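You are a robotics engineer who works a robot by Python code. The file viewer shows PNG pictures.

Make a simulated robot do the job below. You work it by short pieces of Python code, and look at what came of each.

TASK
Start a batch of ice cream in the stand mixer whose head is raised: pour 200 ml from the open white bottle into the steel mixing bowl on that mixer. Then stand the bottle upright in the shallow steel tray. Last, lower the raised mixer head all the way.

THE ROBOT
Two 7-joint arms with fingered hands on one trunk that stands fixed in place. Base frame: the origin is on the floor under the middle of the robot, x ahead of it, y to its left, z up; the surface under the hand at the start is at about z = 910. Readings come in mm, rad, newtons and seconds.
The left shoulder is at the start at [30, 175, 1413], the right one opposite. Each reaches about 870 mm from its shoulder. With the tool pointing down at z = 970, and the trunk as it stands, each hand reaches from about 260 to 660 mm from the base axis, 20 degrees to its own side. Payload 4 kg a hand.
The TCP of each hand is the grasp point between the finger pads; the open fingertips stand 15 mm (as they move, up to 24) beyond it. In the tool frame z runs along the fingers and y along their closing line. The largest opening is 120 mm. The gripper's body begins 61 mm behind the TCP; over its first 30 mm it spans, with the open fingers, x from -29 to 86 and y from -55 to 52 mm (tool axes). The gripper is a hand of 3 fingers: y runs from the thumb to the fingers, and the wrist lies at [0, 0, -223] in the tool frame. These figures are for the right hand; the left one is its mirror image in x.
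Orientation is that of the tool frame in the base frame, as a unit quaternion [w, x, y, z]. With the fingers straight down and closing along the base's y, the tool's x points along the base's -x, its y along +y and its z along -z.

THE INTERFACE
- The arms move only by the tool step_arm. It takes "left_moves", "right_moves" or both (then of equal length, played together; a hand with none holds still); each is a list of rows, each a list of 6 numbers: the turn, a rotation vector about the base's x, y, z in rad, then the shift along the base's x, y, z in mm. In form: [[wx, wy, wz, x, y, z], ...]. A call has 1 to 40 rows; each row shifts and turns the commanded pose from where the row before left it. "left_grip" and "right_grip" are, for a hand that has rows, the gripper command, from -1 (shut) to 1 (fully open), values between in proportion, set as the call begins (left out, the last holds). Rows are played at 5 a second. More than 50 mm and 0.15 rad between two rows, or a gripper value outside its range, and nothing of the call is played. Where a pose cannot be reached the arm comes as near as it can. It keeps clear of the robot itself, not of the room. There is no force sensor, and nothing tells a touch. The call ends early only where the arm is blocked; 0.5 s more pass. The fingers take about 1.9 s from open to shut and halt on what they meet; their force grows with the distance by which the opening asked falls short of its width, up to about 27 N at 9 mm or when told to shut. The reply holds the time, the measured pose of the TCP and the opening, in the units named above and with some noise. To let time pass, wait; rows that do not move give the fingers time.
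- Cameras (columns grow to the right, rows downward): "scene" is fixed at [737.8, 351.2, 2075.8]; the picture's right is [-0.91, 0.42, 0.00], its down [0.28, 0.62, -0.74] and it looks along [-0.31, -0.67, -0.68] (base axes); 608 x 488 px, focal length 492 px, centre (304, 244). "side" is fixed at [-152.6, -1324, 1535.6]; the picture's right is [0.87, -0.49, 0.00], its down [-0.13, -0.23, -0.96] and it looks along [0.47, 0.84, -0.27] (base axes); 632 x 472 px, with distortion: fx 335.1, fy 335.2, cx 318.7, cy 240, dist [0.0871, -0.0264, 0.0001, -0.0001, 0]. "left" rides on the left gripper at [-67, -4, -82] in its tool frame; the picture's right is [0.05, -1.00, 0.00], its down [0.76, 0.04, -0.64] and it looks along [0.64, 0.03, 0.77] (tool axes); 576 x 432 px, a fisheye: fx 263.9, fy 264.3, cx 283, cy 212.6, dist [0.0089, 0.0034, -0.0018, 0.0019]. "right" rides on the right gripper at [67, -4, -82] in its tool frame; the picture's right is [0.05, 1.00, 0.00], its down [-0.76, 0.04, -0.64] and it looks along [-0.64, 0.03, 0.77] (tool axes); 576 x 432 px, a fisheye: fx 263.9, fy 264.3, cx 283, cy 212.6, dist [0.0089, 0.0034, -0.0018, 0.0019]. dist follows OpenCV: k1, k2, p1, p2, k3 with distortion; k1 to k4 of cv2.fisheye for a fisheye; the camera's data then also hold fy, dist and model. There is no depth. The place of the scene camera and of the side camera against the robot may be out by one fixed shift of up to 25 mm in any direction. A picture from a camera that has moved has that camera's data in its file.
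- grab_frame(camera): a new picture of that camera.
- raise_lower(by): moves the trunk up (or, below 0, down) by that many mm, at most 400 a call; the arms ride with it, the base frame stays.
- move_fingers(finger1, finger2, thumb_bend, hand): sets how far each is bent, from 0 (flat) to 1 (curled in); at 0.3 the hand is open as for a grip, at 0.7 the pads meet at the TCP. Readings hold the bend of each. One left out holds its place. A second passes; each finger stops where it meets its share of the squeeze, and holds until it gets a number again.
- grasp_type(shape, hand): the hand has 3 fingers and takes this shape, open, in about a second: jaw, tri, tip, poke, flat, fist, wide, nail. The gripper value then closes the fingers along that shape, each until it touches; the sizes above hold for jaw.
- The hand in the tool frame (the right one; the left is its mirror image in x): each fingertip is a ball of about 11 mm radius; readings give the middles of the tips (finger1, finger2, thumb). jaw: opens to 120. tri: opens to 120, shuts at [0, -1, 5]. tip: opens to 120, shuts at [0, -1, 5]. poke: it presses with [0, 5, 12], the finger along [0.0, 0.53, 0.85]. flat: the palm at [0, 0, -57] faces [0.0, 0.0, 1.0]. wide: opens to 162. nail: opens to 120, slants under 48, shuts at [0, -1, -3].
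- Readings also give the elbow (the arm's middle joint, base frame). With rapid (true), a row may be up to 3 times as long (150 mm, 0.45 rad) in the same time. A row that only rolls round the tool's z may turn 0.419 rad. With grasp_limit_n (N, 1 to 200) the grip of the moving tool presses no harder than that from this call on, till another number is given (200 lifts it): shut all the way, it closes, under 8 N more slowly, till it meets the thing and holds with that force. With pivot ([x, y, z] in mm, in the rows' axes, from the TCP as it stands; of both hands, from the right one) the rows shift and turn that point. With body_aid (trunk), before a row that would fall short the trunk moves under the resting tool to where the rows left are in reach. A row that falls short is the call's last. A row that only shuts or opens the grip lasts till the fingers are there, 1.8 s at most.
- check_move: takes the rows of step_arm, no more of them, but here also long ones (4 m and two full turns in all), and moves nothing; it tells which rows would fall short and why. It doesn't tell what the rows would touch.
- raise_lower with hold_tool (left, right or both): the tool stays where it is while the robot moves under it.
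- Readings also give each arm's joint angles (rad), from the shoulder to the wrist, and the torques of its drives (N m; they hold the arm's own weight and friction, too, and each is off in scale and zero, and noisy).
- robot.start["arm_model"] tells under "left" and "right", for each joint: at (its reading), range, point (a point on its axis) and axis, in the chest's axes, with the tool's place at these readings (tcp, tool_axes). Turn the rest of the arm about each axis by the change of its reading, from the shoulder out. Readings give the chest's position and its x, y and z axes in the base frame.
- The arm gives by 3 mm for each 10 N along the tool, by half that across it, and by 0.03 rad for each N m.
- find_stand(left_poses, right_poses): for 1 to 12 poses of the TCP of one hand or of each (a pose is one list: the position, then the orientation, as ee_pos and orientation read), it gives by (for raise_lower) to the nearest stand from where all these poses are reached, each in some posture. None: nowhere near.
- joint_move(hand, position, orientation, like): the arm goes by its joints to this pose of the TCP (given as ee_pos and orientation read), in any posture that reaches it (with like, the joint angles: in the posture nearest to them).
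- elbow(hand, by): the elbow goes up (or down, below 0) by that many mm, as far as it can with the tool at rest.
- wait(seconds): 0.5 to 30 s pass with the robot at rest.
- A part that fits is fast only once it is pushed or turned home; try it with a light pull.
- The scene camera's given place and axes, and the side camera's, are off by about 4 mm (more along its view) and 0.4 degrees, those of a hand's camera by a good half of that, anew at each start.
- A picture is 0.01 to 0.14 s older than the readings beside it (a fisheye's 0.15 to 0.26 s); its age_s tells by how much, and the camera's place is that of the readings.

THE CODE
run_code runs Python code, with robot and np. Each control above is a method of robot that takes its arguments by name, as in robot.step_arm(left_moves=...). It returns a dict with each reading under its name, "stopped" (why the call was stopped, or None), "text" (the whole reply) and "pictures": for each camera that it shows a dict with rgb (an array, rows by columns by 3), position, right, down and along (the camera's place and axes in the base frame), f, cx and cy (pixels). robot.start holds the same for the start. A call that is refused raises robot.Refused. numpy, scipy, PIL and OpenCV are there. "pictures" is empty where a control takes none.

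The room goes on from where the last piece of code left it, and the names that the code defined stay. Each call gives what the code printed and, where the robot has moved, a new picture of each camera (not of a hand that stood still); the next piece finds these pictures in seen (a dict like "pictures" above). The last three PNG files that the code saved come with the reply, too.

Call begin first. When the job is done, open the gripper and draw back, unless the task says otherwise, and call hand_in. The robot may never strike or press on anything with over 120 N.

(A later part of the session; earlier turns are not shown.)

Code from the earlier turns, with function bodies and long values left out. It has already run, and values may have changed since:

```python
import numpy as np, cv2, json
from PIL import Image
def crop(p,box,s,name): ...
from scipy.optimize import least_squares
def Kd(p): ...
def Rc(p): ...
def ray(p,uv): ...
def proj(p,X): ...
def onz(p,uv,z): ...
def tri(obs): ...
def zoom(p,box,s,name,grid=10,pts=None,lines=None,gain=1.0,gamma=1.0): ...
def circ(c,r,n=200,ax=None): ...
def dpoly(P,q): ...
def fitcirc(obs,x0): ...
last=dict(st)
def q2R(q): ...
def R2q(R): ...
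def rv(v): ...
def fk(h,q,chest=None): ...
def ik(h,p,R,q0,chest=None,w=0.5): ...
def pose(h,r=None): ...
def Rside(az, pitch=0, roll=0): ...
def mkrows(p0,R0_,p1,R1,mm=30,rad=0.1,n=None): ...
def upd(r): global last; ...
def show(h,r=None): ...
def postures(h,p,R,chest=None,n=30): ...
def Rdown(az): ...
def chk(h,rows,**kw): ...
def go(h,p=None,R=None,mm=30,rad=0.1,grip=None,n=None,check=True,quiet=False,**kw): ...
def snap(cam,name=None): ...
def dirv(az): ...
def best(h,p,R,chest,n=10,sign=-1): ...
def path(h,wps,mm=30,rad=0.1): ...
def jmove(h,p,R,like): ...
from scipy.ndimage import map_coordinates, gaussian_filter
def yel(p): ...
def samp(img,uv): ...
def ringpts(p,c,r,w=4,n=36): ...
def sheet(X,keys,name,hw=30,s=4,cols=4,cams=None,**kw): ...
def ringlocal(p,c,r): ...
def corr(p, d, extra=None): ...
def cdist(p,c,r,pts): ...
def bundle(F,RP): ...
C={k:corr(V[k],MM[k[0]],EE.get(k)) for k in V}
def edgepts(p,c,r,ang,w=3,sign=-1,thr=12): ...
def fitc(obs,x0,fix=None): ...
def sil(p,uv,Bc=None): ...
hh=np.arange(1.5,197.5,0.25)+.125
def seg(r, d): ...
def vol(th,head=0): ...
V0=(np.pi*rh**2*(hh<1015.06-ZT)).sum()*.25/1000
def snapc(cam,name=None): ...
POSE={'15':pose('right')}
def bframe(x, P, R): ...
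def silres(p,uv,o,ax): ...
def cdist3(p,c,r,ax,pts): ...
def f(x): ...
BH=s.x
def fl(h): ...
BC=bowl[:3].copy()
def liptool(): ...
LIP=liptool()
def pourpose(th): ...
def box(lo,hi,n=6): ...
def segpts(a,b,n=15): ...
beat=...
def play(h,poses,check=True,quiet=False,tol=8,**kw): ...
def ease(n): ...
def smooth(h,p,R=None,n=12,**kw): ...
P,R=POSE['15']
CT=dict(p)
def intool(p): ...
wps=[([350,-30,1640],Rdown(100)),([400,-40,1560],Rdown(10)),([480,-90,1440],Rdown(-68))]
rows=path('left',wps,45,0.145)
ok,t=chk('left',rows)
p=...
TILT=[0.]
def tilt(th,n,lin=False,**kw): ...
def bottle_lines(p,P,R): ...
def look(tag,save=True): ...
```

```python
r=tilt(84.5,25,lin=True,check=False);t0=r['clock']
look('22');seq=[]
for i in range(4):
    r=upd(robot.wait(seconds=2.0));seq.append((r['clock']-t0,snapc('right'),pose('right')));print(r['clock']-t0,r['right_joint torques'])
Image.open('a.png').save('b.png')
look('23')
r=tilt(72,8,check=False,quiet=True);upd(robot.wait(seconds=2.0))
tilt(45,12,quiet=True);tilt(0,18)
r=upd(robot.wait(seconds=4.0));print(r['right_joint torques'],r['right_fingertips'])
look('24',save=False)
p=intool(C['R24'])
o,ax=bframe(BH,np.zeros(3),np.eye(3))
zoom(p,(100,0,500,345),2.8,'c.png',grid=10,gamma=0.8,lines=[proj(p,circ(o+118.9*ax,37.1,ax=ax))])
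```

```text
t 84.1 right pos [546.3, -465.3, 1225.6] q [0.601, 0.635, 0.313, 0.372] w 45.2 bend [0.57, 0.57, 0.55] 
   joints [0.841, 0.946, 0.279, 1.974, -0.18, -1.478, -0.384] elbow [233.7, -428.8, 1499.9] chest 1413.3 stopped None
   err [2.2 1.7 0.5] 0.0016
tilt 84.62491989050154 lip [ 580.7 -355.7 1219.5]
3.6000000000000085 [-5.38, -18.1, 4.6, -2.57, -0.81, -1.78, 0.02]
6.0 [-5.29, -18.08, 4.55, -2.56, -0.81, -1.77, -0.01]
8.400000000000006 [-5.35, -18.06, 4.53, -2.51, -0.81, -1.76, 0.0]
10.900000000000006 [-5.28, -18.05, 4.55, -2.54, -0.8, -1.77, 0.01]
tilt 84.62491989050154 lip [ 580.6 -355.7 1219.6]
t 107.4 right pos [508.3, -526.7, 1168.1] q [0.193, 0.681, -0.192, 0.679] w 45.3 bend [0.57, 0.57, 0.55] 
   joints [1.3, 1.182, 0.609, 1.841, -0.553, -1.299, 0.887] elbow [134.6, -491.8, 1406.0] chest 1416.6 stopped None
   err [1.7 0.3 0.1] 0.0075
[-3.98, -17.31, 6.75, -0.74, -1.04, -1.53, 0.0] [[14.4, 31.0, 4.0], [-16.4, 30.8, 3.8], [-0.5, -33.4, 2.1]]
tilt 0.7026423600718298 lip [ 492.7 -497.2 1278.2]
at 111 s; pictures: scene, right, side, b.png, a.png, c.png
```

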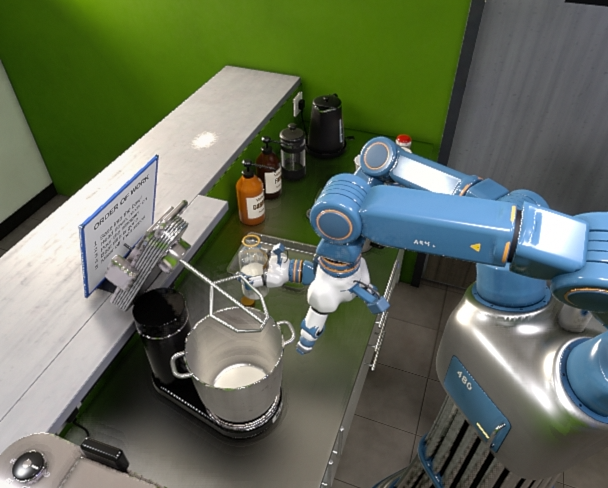

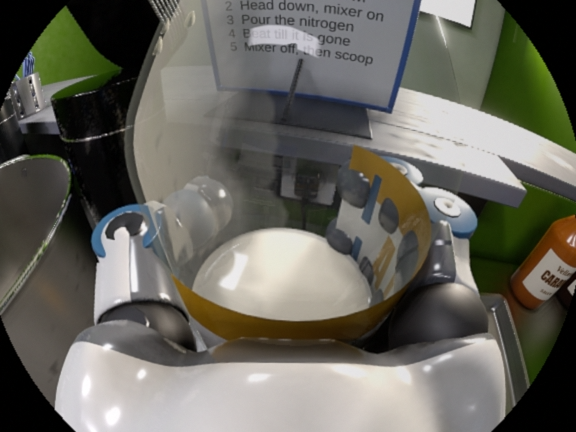

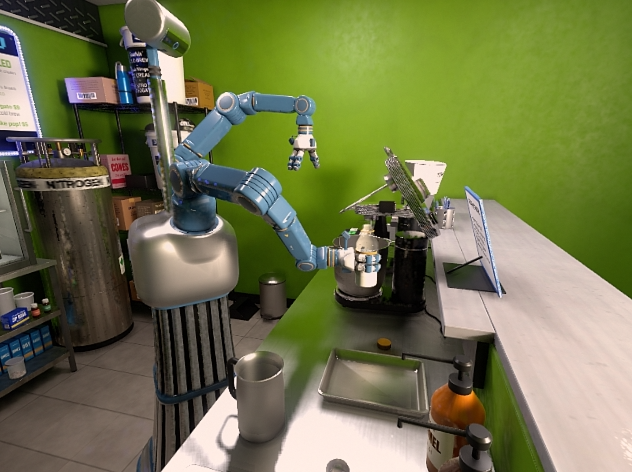

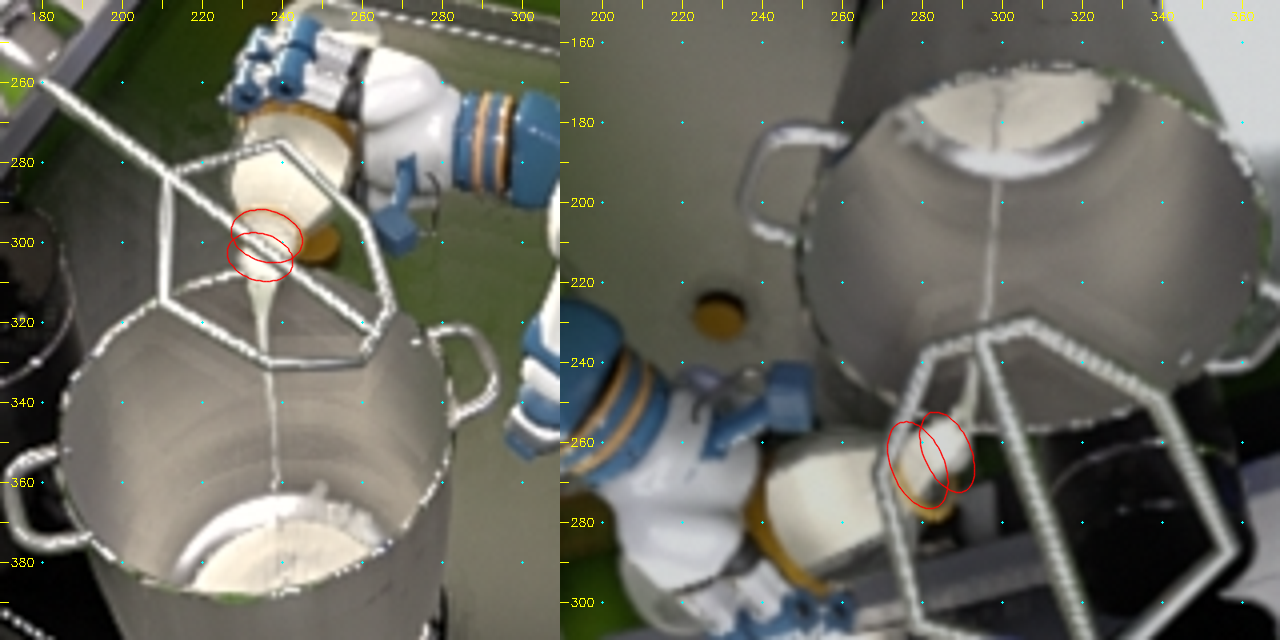

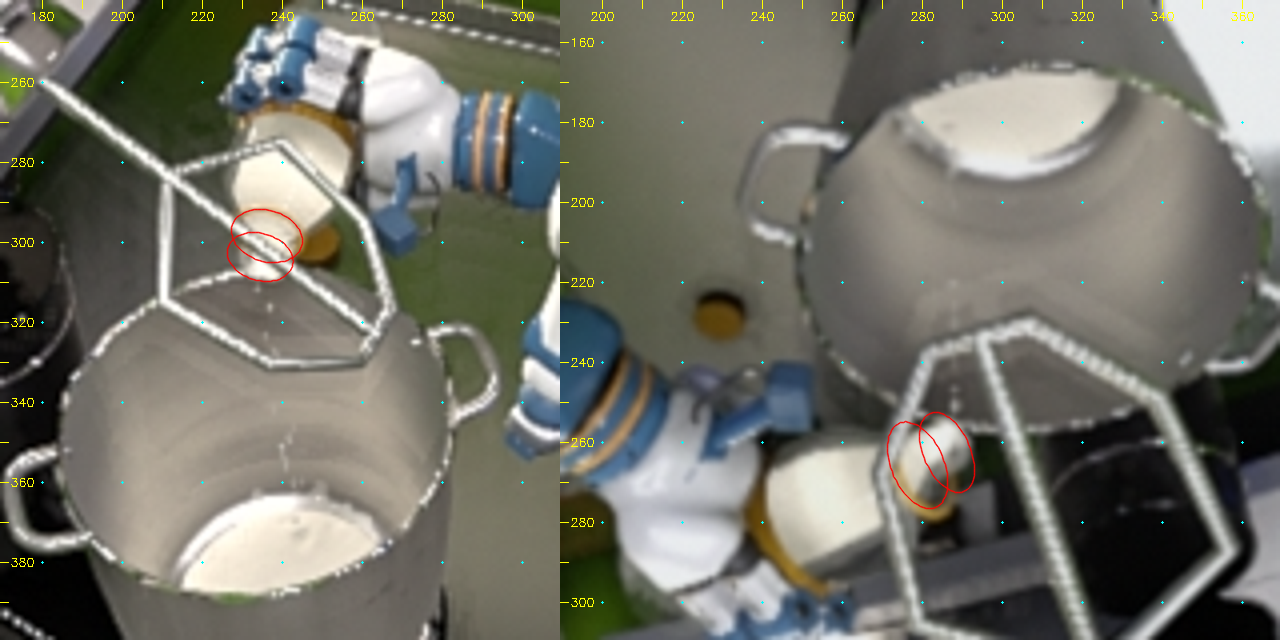

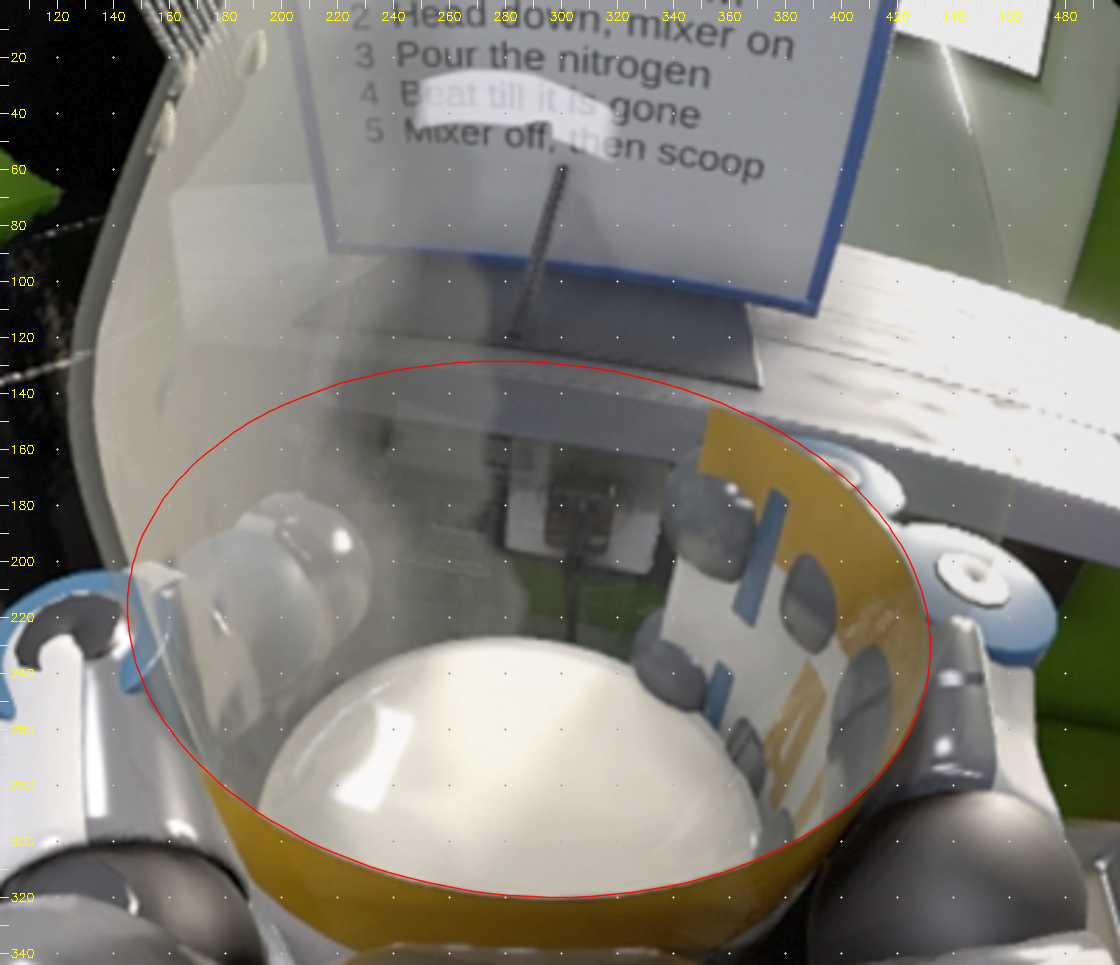

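```python
def edge3(p,c,r,ax,e1,ang,w=4,thr=3,sign=-1):
    g=gaussian_filter(p['rgb'].astype(float).mean(2),0.6);out=[];e1=e1-ax*(e1@ax);e1/=np.linalg.norm(e1);e2=np.cross(ax,e1)
    for a in np.radians(ang):
        e=np.cos(a)*e1+np.sin(a)*e2;t=np.cross(ax,e)
        P=proj(p,c+r*e);T=proj(p,c+r*e+t*.5)-P;N=np.array([T[1],-T[0]])/np.linalg.norm(T)
        if N@(P-proj(p,c))<0:N=-N
        s=np.arange(-w,w+.01,.25);y=np.mean([samp(g,P+s[:,None]*N+k*np.array([-N[1],N[0]])) for k in(-1,0,1)],0)
        d=sign*np.gradient(y,s);i=d.argmax()
        if d[i]<thr or i<2 or i>len(s)-3: continue
        ww=np.clip(d-0.5*d[i],0,None)*(abs(s-s[i])<1.5);out.append(P+N*(ww*s).sum()/ww.sum())
    return np.array(out).reshape(-1,2)
def level(pic,R,h0,name=None,ang=np.arange(-25,75,4)):
    p=intool(pic);o,ax=bframe(BH,np.zeros(3),np.eye(3));up=R.T@[0,0,1.];h=h0
    for w in(7,4,3):
        pts=edge3(p,o+h*ax,35.33,up,np.array([0,0,1.]),ang,w=w)
        s=least_squares(lambda x:cdist3(p,o+x[0]*ax,35.33,up,pts),[h],loss='soft_l1',f_scale=.5);h=s.x[0]
    if name: zoom(p,(150,130,450,345),3.6,name,grid=10,gamma=0.9,pts=pts,lines=[proj(p,circ(o+h*ax,35.33,ax=up)),proj(p,circ(o+118.9*ax,37.1,ax=ax))])
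    return h,len(pts),np.abs(s.fun).mean()
A=np.pi*35.33**2/1000
for k in('15','16'): print(k,level(C['R'+k],POSE[k][1],102))
h,n,e=level(C['R24'],POSE['24'][1],66,'a.png');print(h,n,e,'poured',(102-h)*A)
r=upd(robot.wait(seconds=15));p=snapc('right','R25');POSE['25']=pose('right')
h,n,e=level(p,POSE['25'][1],h,'b.png');print(h,n,e,'poured',(102-h)*A)
```

```text
15 (np.float64(101.88014640254397), 25, np.float64(0.2457307549464516))
16 (np.float64(101.99083267713411), 25, np.float64(0.08863323906349731))
69.9399561474312 25 0.20367693684403737 poured 125.71909892883646
70.12862987532404 25 0.0737191983242813 poured 124.97924058143963
at 126 s; pictures: scene, side, a.png, b.png
```

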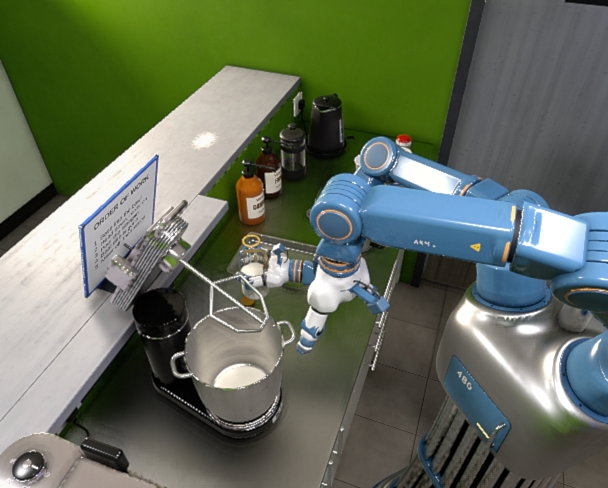

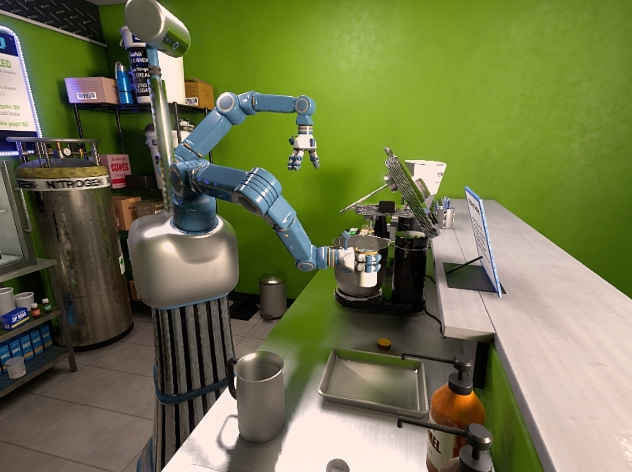

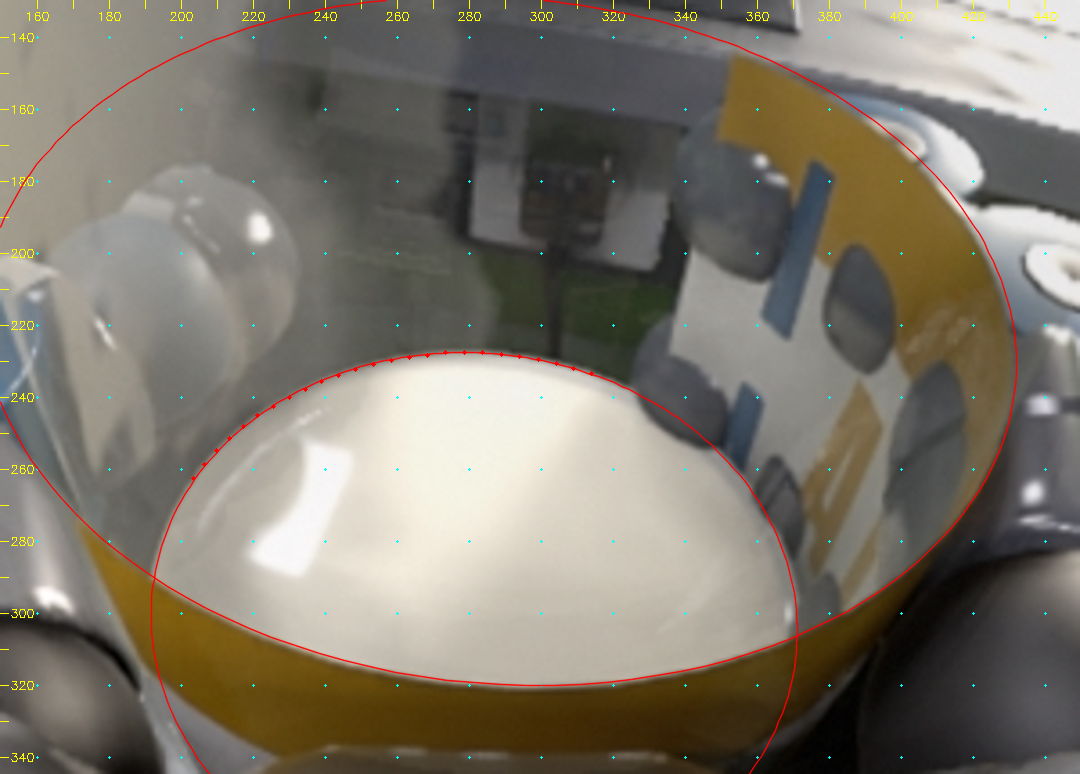

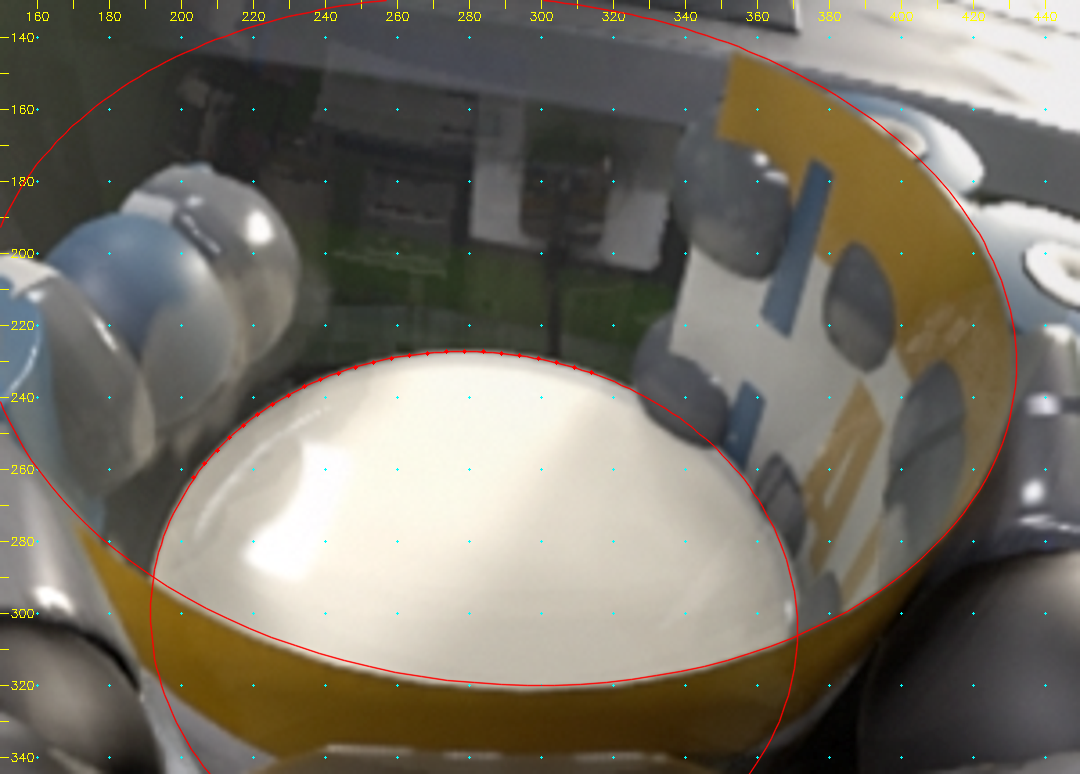

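```python
from scipy.optimize import brentq
hd=brentq(lambda h:V0-vol(84.62,h)-125,0,8);print('head',hd,[(t,round(V0-vol(t,hd),1)) for t in(87.5,87.8,88,88.2)])
ims=[zoom(p,(200,0,360,340),2.2,None,grid=10) for p in (C['R22'],seq[1][1],C['R23'])]
Image.fromarray(np.hstack(ims)).save('a.png')
```

```text
head 3.2535867823743057 [(87.5, np.float64(190.6)), (87.8, np.float64(197.3)), (88, np.float64(201.7)), (88.2, np.float64(206.2))]
at 126 s; pictures: a.png
```

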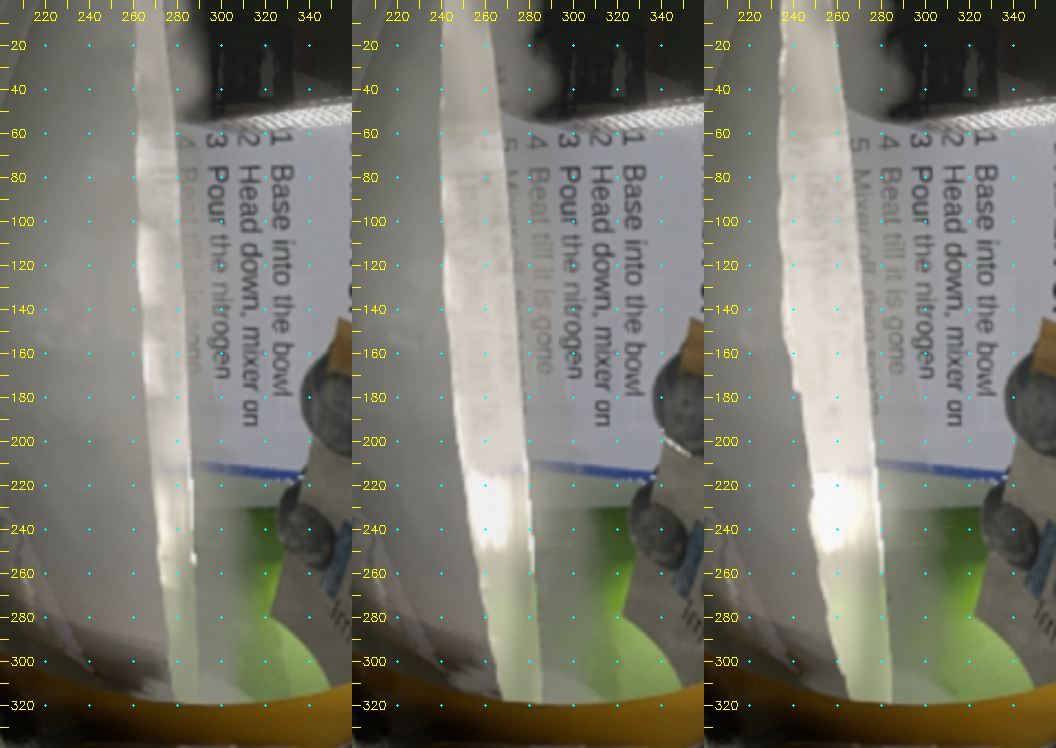

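```python
prof_h=np.array([1.5,4,8,136,141,148,155,166,177,197.5]);prof_r=np.array([31,34,35.33,35.33,34.3,31.4,27.7,22.3,17.1,17.1]);rh=np.interp(hh,prof_h,prof_r)
V0=(np.pi*rh**2*(hh<102)).sum()*.25/1000
def tiltvol(pic,R,hgt=False):
    p=intool(pic);o,ax=bframe(BH,np.zeros(3),np.eye(3));up=R.T@[0,0,1.]
    g=gaussian_filter(p['rgb'].astype(float).mean(2),(3,1));lv=[]
    for v in range(150,300,6):
        d=np.gradient(g[v,170:300]);i=d.argmax()
        if d[i]<3 or i<3 or i>len(d)-4: continue
        w=np.clip(d[i-3:i+4]-d[i]*.5,0,None);uu=170+i+(w*np.arange(-3,4)).sum()/w.sum()
        r_=ray(p,(uu,v));a=p['position']-o;a2=a-ax*(a@ax);r2=r_-ax*(r_@ax)
        A_,B_,C_=r2@r2,2*a2@r2,a2@a2-35.33**2;D_=B_*B_-4*A_*C_
        if D_<0: continue
        t=(-B_-np.sqrt(D_))/(2*A_);lv.append((a+t*r_)@up)
    lev=np.median(lv);ct=ax@up;stt=np.sqrt(1-ct*ct)
    Vr=seg(rh,(hh*ct-lev)/stt).sum()*.25/1000
    return round(V0-Vr,1),round(np.degrees(np.arccos(ct)),2),round(lev-(197.5*ct-17.1*stt),2),round(np.std(lv),2),len(lv)
print(V0)
print('21',tiltvol(C['R21'],POSE['21'][1]));print('22',tiltvol(C['R22'],POSE['22'][1]))
for t,p,ps in seq: print(round(t,1),tiltvol(p,ps[1]))
print('23',tiltvol(C['R23'],POSE['23'][1]))
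```

```text
392.01218528296005
21 (np.float64(-2.4), np.float64(79.97), np.float64(4.31), np.float64(8.56), 22)
22 (np.float64(74.5), np.float64(84.62), np.float64(6.74), np.float64(6.5), 22)
3.6 (np.float64(89.6), np.float64(84.62), np.float64(5.49), np.float64(5.89), 24)
6.0 (np.float64(99.9), np.float64(84.62), np.float64(4.64), np.float64(5.57), 25)
8.4 (np.float64(103.8), np.float64(84.62), np.float64(4.32), np.float64(3.84), 25)
10.9 (np.float64(104.7), np.float64(84.62), np.float64(4.25), np.float64(0.21), 25)
23 (np.float64(104.9), np.float64(84.62), np.float64(4.23), np.float64(0.26), 25)
at 126 s; pictures: none, as the robot has not moved
```

```python
def tiltvol(pic,R,guess,name=None,w=14):
    p=intool(pic);o,ax=bframe(BH,np.zeros(3),np.eye(3));up=R.T@[0,0,1.];ct=ax@up;stt=np.sqrt(1-ct*ct)
    Vof=lambda lev:V0-seg(rh,(hh*ct-lev)/stt).sum()*.25/1000
    lev=brentq(lambda l:Vof(l)-guess,-30,80)
    e1=(up-ax*ct)/stt;e2=np.cross(ax,e1);e2=e2 if e2[2]<0 else -e2
    def curve(lev,hs):
        s=(lev-hs*ct)/stt;return o+hs[:,None]*ax+s[:,None]*e1+np.sqrt(35.33**2-s*s)[:,None]*e2
    g=gaussian_filter(p['rgb'].astype(float).mean(2),1.0);hs=np.linspace(122,136,12)
    L=lev+np.arange(-3,3,0.02)
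    sc=np.array([samp(g,proj(p,curve(l,hs))).mean() for l in L]);d=gaussian_filter(np.gradient(sc),4);lev=L[d.argmax()]
    if name: zoom(p,(120,0,400,340),3,name,lines=[proj(p,curve(lev,hs))])
    return round(float(Vof(lev)),1),round(float(np.degrees(np.arccos(ct))),2),round(float(lev-(197.5*ct-17.1*stt)),2)
print('20',tiltvol(C['R20'],POSE['20'][1],-10,'a.png'))
print('21',tiltvol(C['R21'],POSE['21'][1],0));print('22',tiltvol(C['R22'],POSE['22'][1],70))
for t,p,ps in seq: print(round(t,1),tiltvol(p,ps[1],100))
print('23',tiltvol(C['R23'],POSE['23'][1],105,'b.png'))
```

```text
20 (-2.8, 68.09, -18.22)
21 (-1.6, 79.97, 4.24)
22 (76.1, 84.62, 6.6)
3.6 (91.3, 84.62, 5.35)
6.0 (100.7, 84.62, 4.57)
8.4 (104.3, 84.62, 4.27)
10.9 (108.2, 84.62, 3.95)
23 (108.6, 84.62, 3.92)
at 126 s; pictures: a.png, b.png
```

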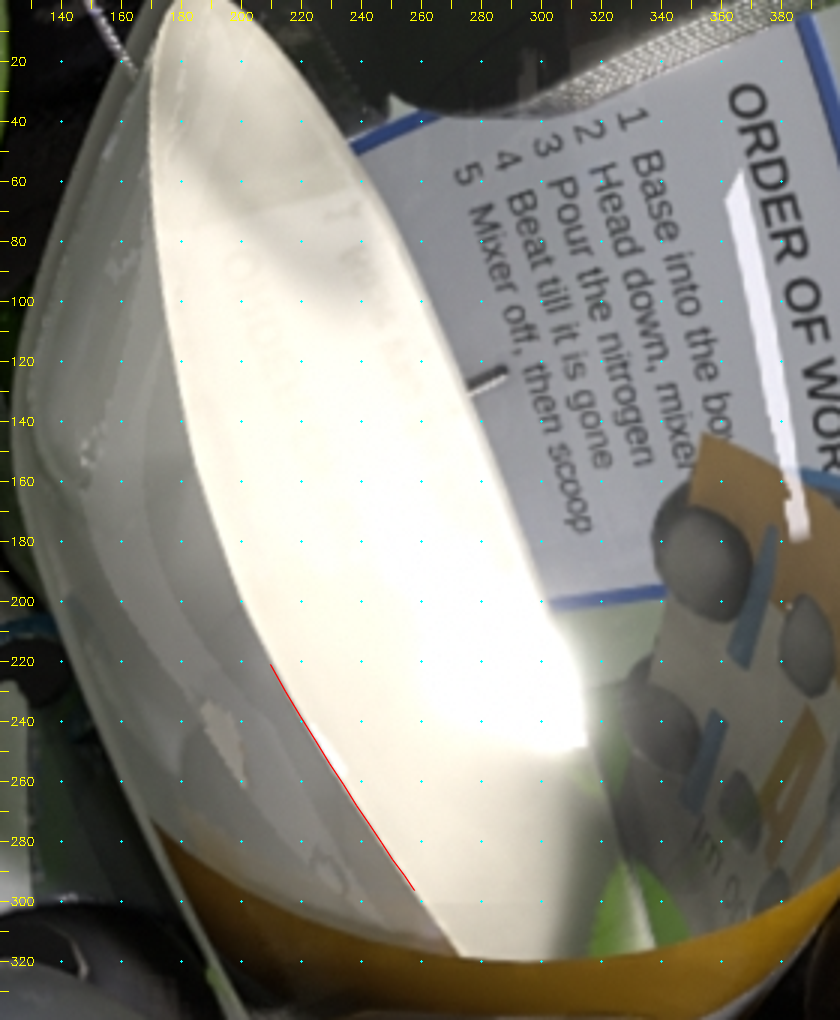

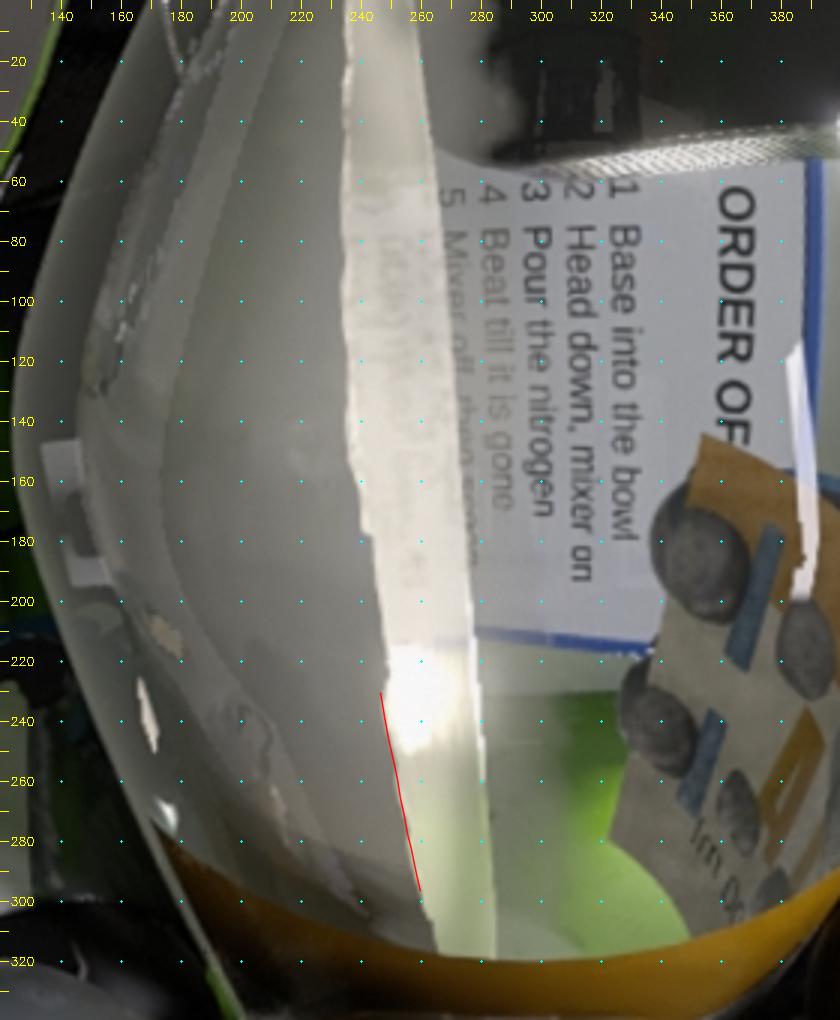

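```python
def torq_lever(h,q,pt):
    P,R,pts,axs=fk(h,q);return np.array([np.cross(pt-a,[0,0,-9.81])@b for a,b in zip(pts,axs)])/1000
q=np.array(last['right_joint angles']);P,R=pose('right');o,ax=bframe(BH,P,R)
lev=torq_lever('right',q,o+86*ax);d=np.array([-3.98,-17.31,6.75,-0.74,-1.04,-1.53,0.0])-np.array([-4.28,-17.86,7.17,-0.98,-1.17,-1.73,0.0]);print(lev,d/lev)
a=snapc('scene','S25');b=snapc('left','L25');dd=snapc('side','D25')
def lv(p,P,R,h): 
    o,ax=bframe(BH,P,R);return [proj(p,circ(o+h*ax,35.33)),proj(p,circ(o+180.9*ax,20))]
P6,R6=POSE['16']
top=np.hstack([zoom(C['S16'],(225,225,285,295),8,None,grid=5,lines=lv(C['S16'],P6,R6,102)),zoom(a,(225,225,285,295),8,None,grid=5,lines=lv(a,P,R,70.1))])
bot=np.hstack([zoom(C['L1'],(190,230,270,320),6,None,grid=5,lines=lv(C['L1'],P6,R6,102)),zoom(b,(190,230,270,320),6,None,grid=5,lines=lv(b,P,R,70.1))])
Image.fromarray(np.vstack([top,bot])).save('a.png')
# free fit of the surface circle (centre free, radius fixed) in the hand camera
for k,h0 in(('16',102),('25',70)):
    p=intool(C['R'+k]);o,ax=bframe(BH,np.zeros(3),np.eye(3));up=POSE[k][1].T@[0,0,1.]
    pts=edge3(p,o+h0*ax,35.33,up,np.array([0,0,1.]),np.r_[np.arange(-25,125,3),np.arange(-130,-100,3),np.arange(-70,-55,3)],w=3)
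    s=least_squares(lambda x:cdist3(p,o+x[0]*ax+[0,x[1],x[2]],35.33,up,pts),[h0,0,0],loss='soft_l1',f_scale=.3);print(k,s.x,len(pts),np.median(abs(s.fun)))
```

```text
[ 1.529  4.316 -3.491  0.904  1.172  1.497  0.009] [0.196 0.127 0.12  0.266 0.111 0.134 0.   ]
16 [102.067  -0.12   -0.182] 58 0.11157899798588478
25 [70.428 -0.057 -0.341] 50 0.11371416491319192
at 126 s; pictures: a.png
```

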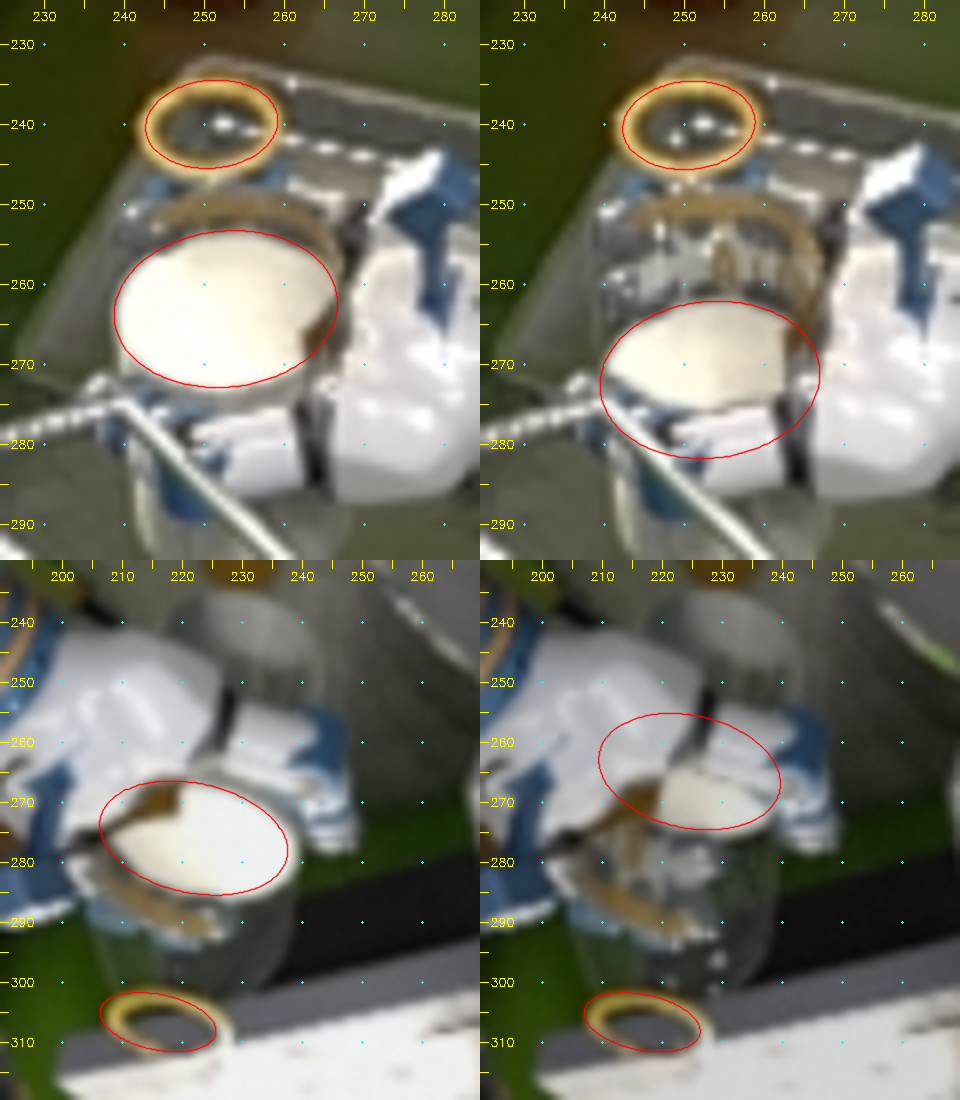

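```python
tilt(45,16,quiet=True);tilt(76,16,quiet=True);tilt(82,10,quiet=True);upd(robot.wait(seconds=1.0))
r=tilt(87.8,30,lin=True,check=False);t0=r['clock']
look('30');g=150
for i in range(9):
    r=upd(robot.wait(seconds=1.0));p=snapc('right');est=tiltvol(p,pose('right')[1],g);g=est[0];print(round(r['clock']-t0,1),est)
    if g>183: break
Image.open('a.png').save('b.png');look('31')
r=tilt(74,8,check=False,quiet=True);upd(robot.wait(seconds=4.0))
tilt(45,12,quiet=True);tilt(0,18)
r=upd(robot.wait(seconds=12.0));print(r['right_joint torques'],r['right_fingertips'])
look('32',save=False)
h,n,e=level(C['R32'],POSE['32'][1],52,'c.png',ang=np.arange(-10,60,3));print(h,n,e,'poured',(102-h)*A)
```

```text
t 143.1 right pos [544.7, -467.0, 1229.7] q [0.61, 0.627, 0.33, 0.356] w 45.1 bend [0.57, 0.57, 0.55] 
   joints [0.831, 0.934, 0.267, 1.979, -0.175, -1.475, -0.428] elbow [231.8, -424.8, 1501.5] chest 1413.0 stopped None
   err [ 0.4 -0.5  1.9] 0.0063
tilt 87.63060825326633 lip [ 578.7 -357.8 1217.8]
2.4 (152.6, 87.63, 6.01)
4.0 (162.4, 87.63, 5.19)
5.5 (164.3, 87.63, 5.03)
7.0 (166.4, 87.63, 4.85)
8.5 (167.3, 87.63, 4.77)
10.1 (168.7, 87.63, 4.66)
11.6 (168.7, 87.63, 4.66)
13.1 (169.4, 87.63, 4.6)
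14.6 (174.1, 87.63, 4.2)
tilt 87.63060825326633 lip [ 578.6 -357.7 1218. ]
t 172.5 right pos [507.1, -527.3, 1169.8] q [0.195, 0.681, -0.195, 0.678] w 44.7 bend [0.57, 0.57, 0.55] 
   joints [1.304, 1.178, 0.614, 1.847, -0.546, -1.299, 0.883] elbow [133.4, -495.3, 1404.6] chest 1415.1 stopped None
   err [ 0.5 -0.3  1.8] 0.0043
[-3.89, -17.0, 6.53, -0.7, -0.96, -1.41, 0.01] [[14.4, 31.0, 4.0], [-15.4, 30.9, 3.5], [-0.5, -33.4, 2.1]]
tilt 0.7028105574445626 lip [ 491.7 -497.6 1279.6]
52.15283498691683 24 0.1285125038173703 poured 195.46887391732994
at 185 s; pictures: scene, right, side, b.png, a.png, c.png
```

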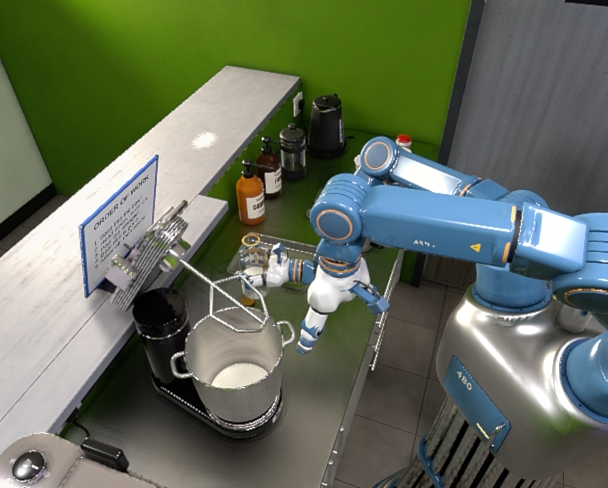

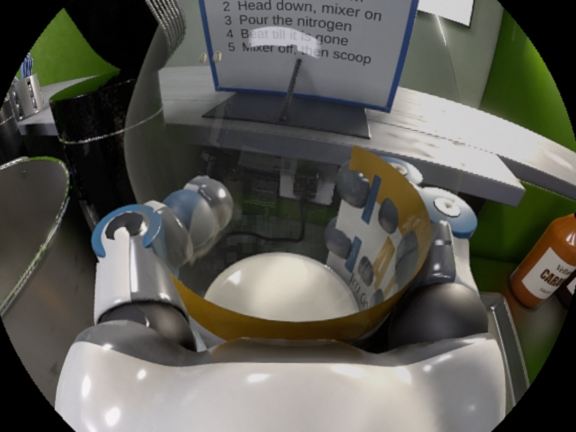

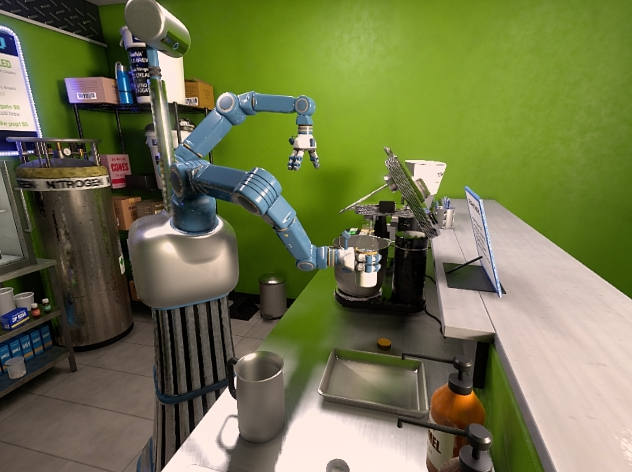

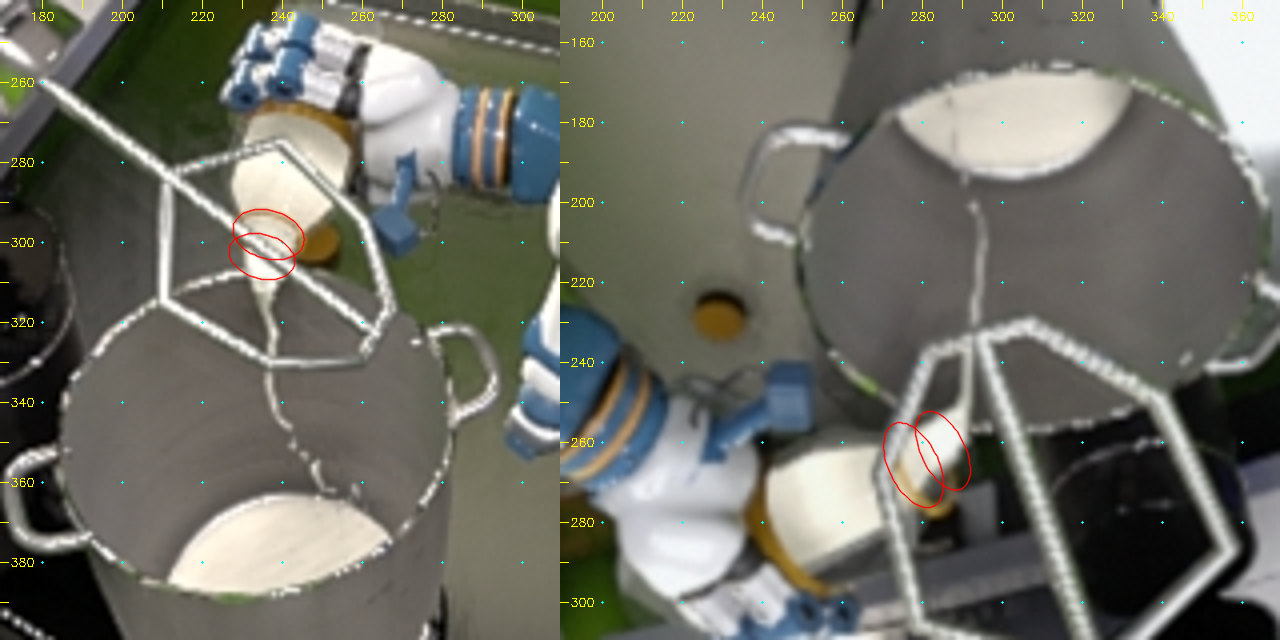

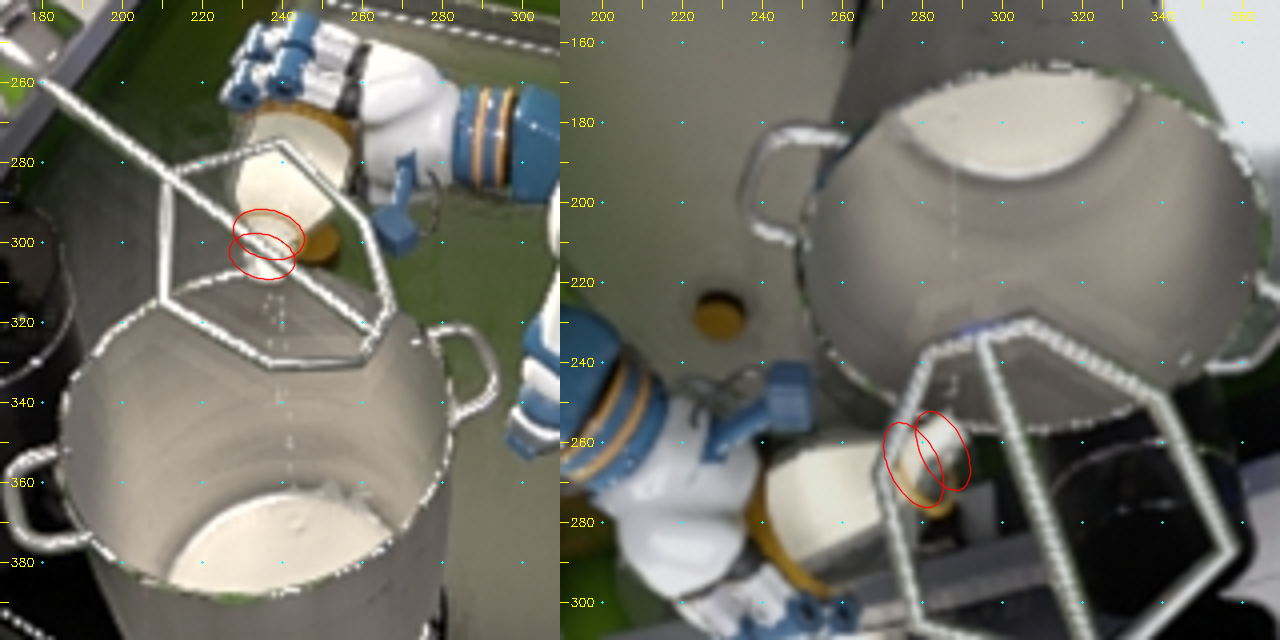

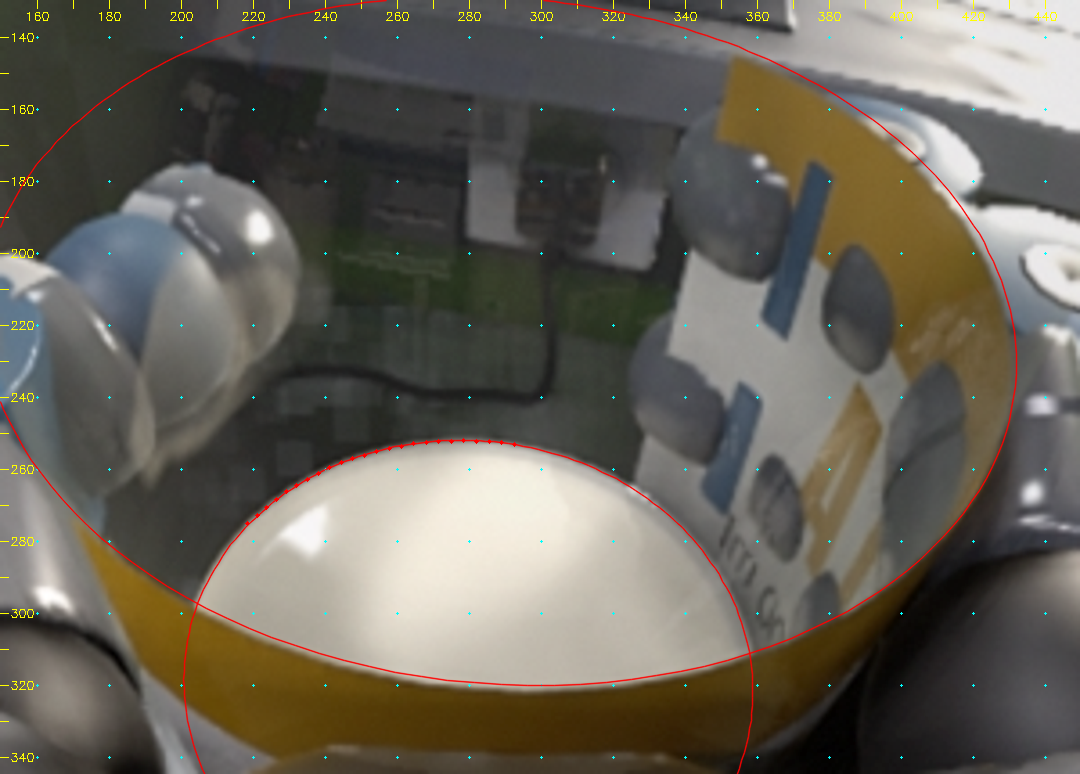

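```python
def acttilt():
    o,ax=bframe(BH,*pose('right'));return np.degrees(np.arccos(ax[2]))
tilt(45,16,quiet=True);tilt(76,16,quiet=True);tilt(85,12,quiet=True);upd(robot.wait(seconds=1.0))
r=tilt(87.9,18,lin=True,check=False,quiet=True);upd(robot.wait(seconds=0.5));print(acttilt())
for i in range(3):
    if acttilt()<87.9:
        tilt(TILT[0]+min(0.25,88.0-acttilt()),3,lin=True,check=False,quiet=True);print(TILT,acttilt())
t0=last['clock'];g=172
for i in range(8):
    r=upd(robot.wait(seconds=1.0));p=snapc('right');est=tiltvol(p,pose('right')[1],g);g=est[0];print(round(r['clock']-t0,1),est)
    if g>184: break
look('41')
r=tilt(74,8,check=False,quiet=True);upd(robot.wait(seconds=4.0))
tilt(45,12,quiet=True);tilt(0,18)
r=upd(robot.wait(seconds=14.0));print(r['right_joint torques'],r['right_fingertips'])
look('42',save=False)
h,n,e=level(C['R42'],POSE['42'][1],50,'c.png',ang=np.arange(-10,60,3));print(h,n,e,'poured',(102-h)*A)
```

```text
87.71826127107163
[88.15] 88.31224491633098
1.2 (182.8, 88.31, 4.76)
2.7 (185.1, 88.31, 4.56)
tilt 88.31224491633098 lip [ 579.1 -357.6 1216.9]
t 217.8 right pos [507.3, -527.6, 1168.4] q [0.193, 0.68, -0.192, 0.681] w 44.5 bend [0.57, 0.57, 0.55] 
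   joints [1.307, 1.183, 0.616, 1.841, -0.559, -1.299, 0.885] elbow [133.3, -493.4, 1407.0] chest 1415.3 stopped None
   err [ 0.7 -0.6  0.4] 0.0074
[-3.89, -17.0, 6.46, -0.68, -0.96, -1.4, 0.02] [[14.4, 31.0, 4.0], [-15.5, 31.0, 3.4], [-0.5, -33.4, 2.1]]
tilt 0.8454096686400745 lip [ 491.5 -498.2 1278.3]
49.294799847735355 24 0.21089225050633154 poured 206.67626976672946
at 232 s; pictures: scene, right, side, a.png, c.png
```

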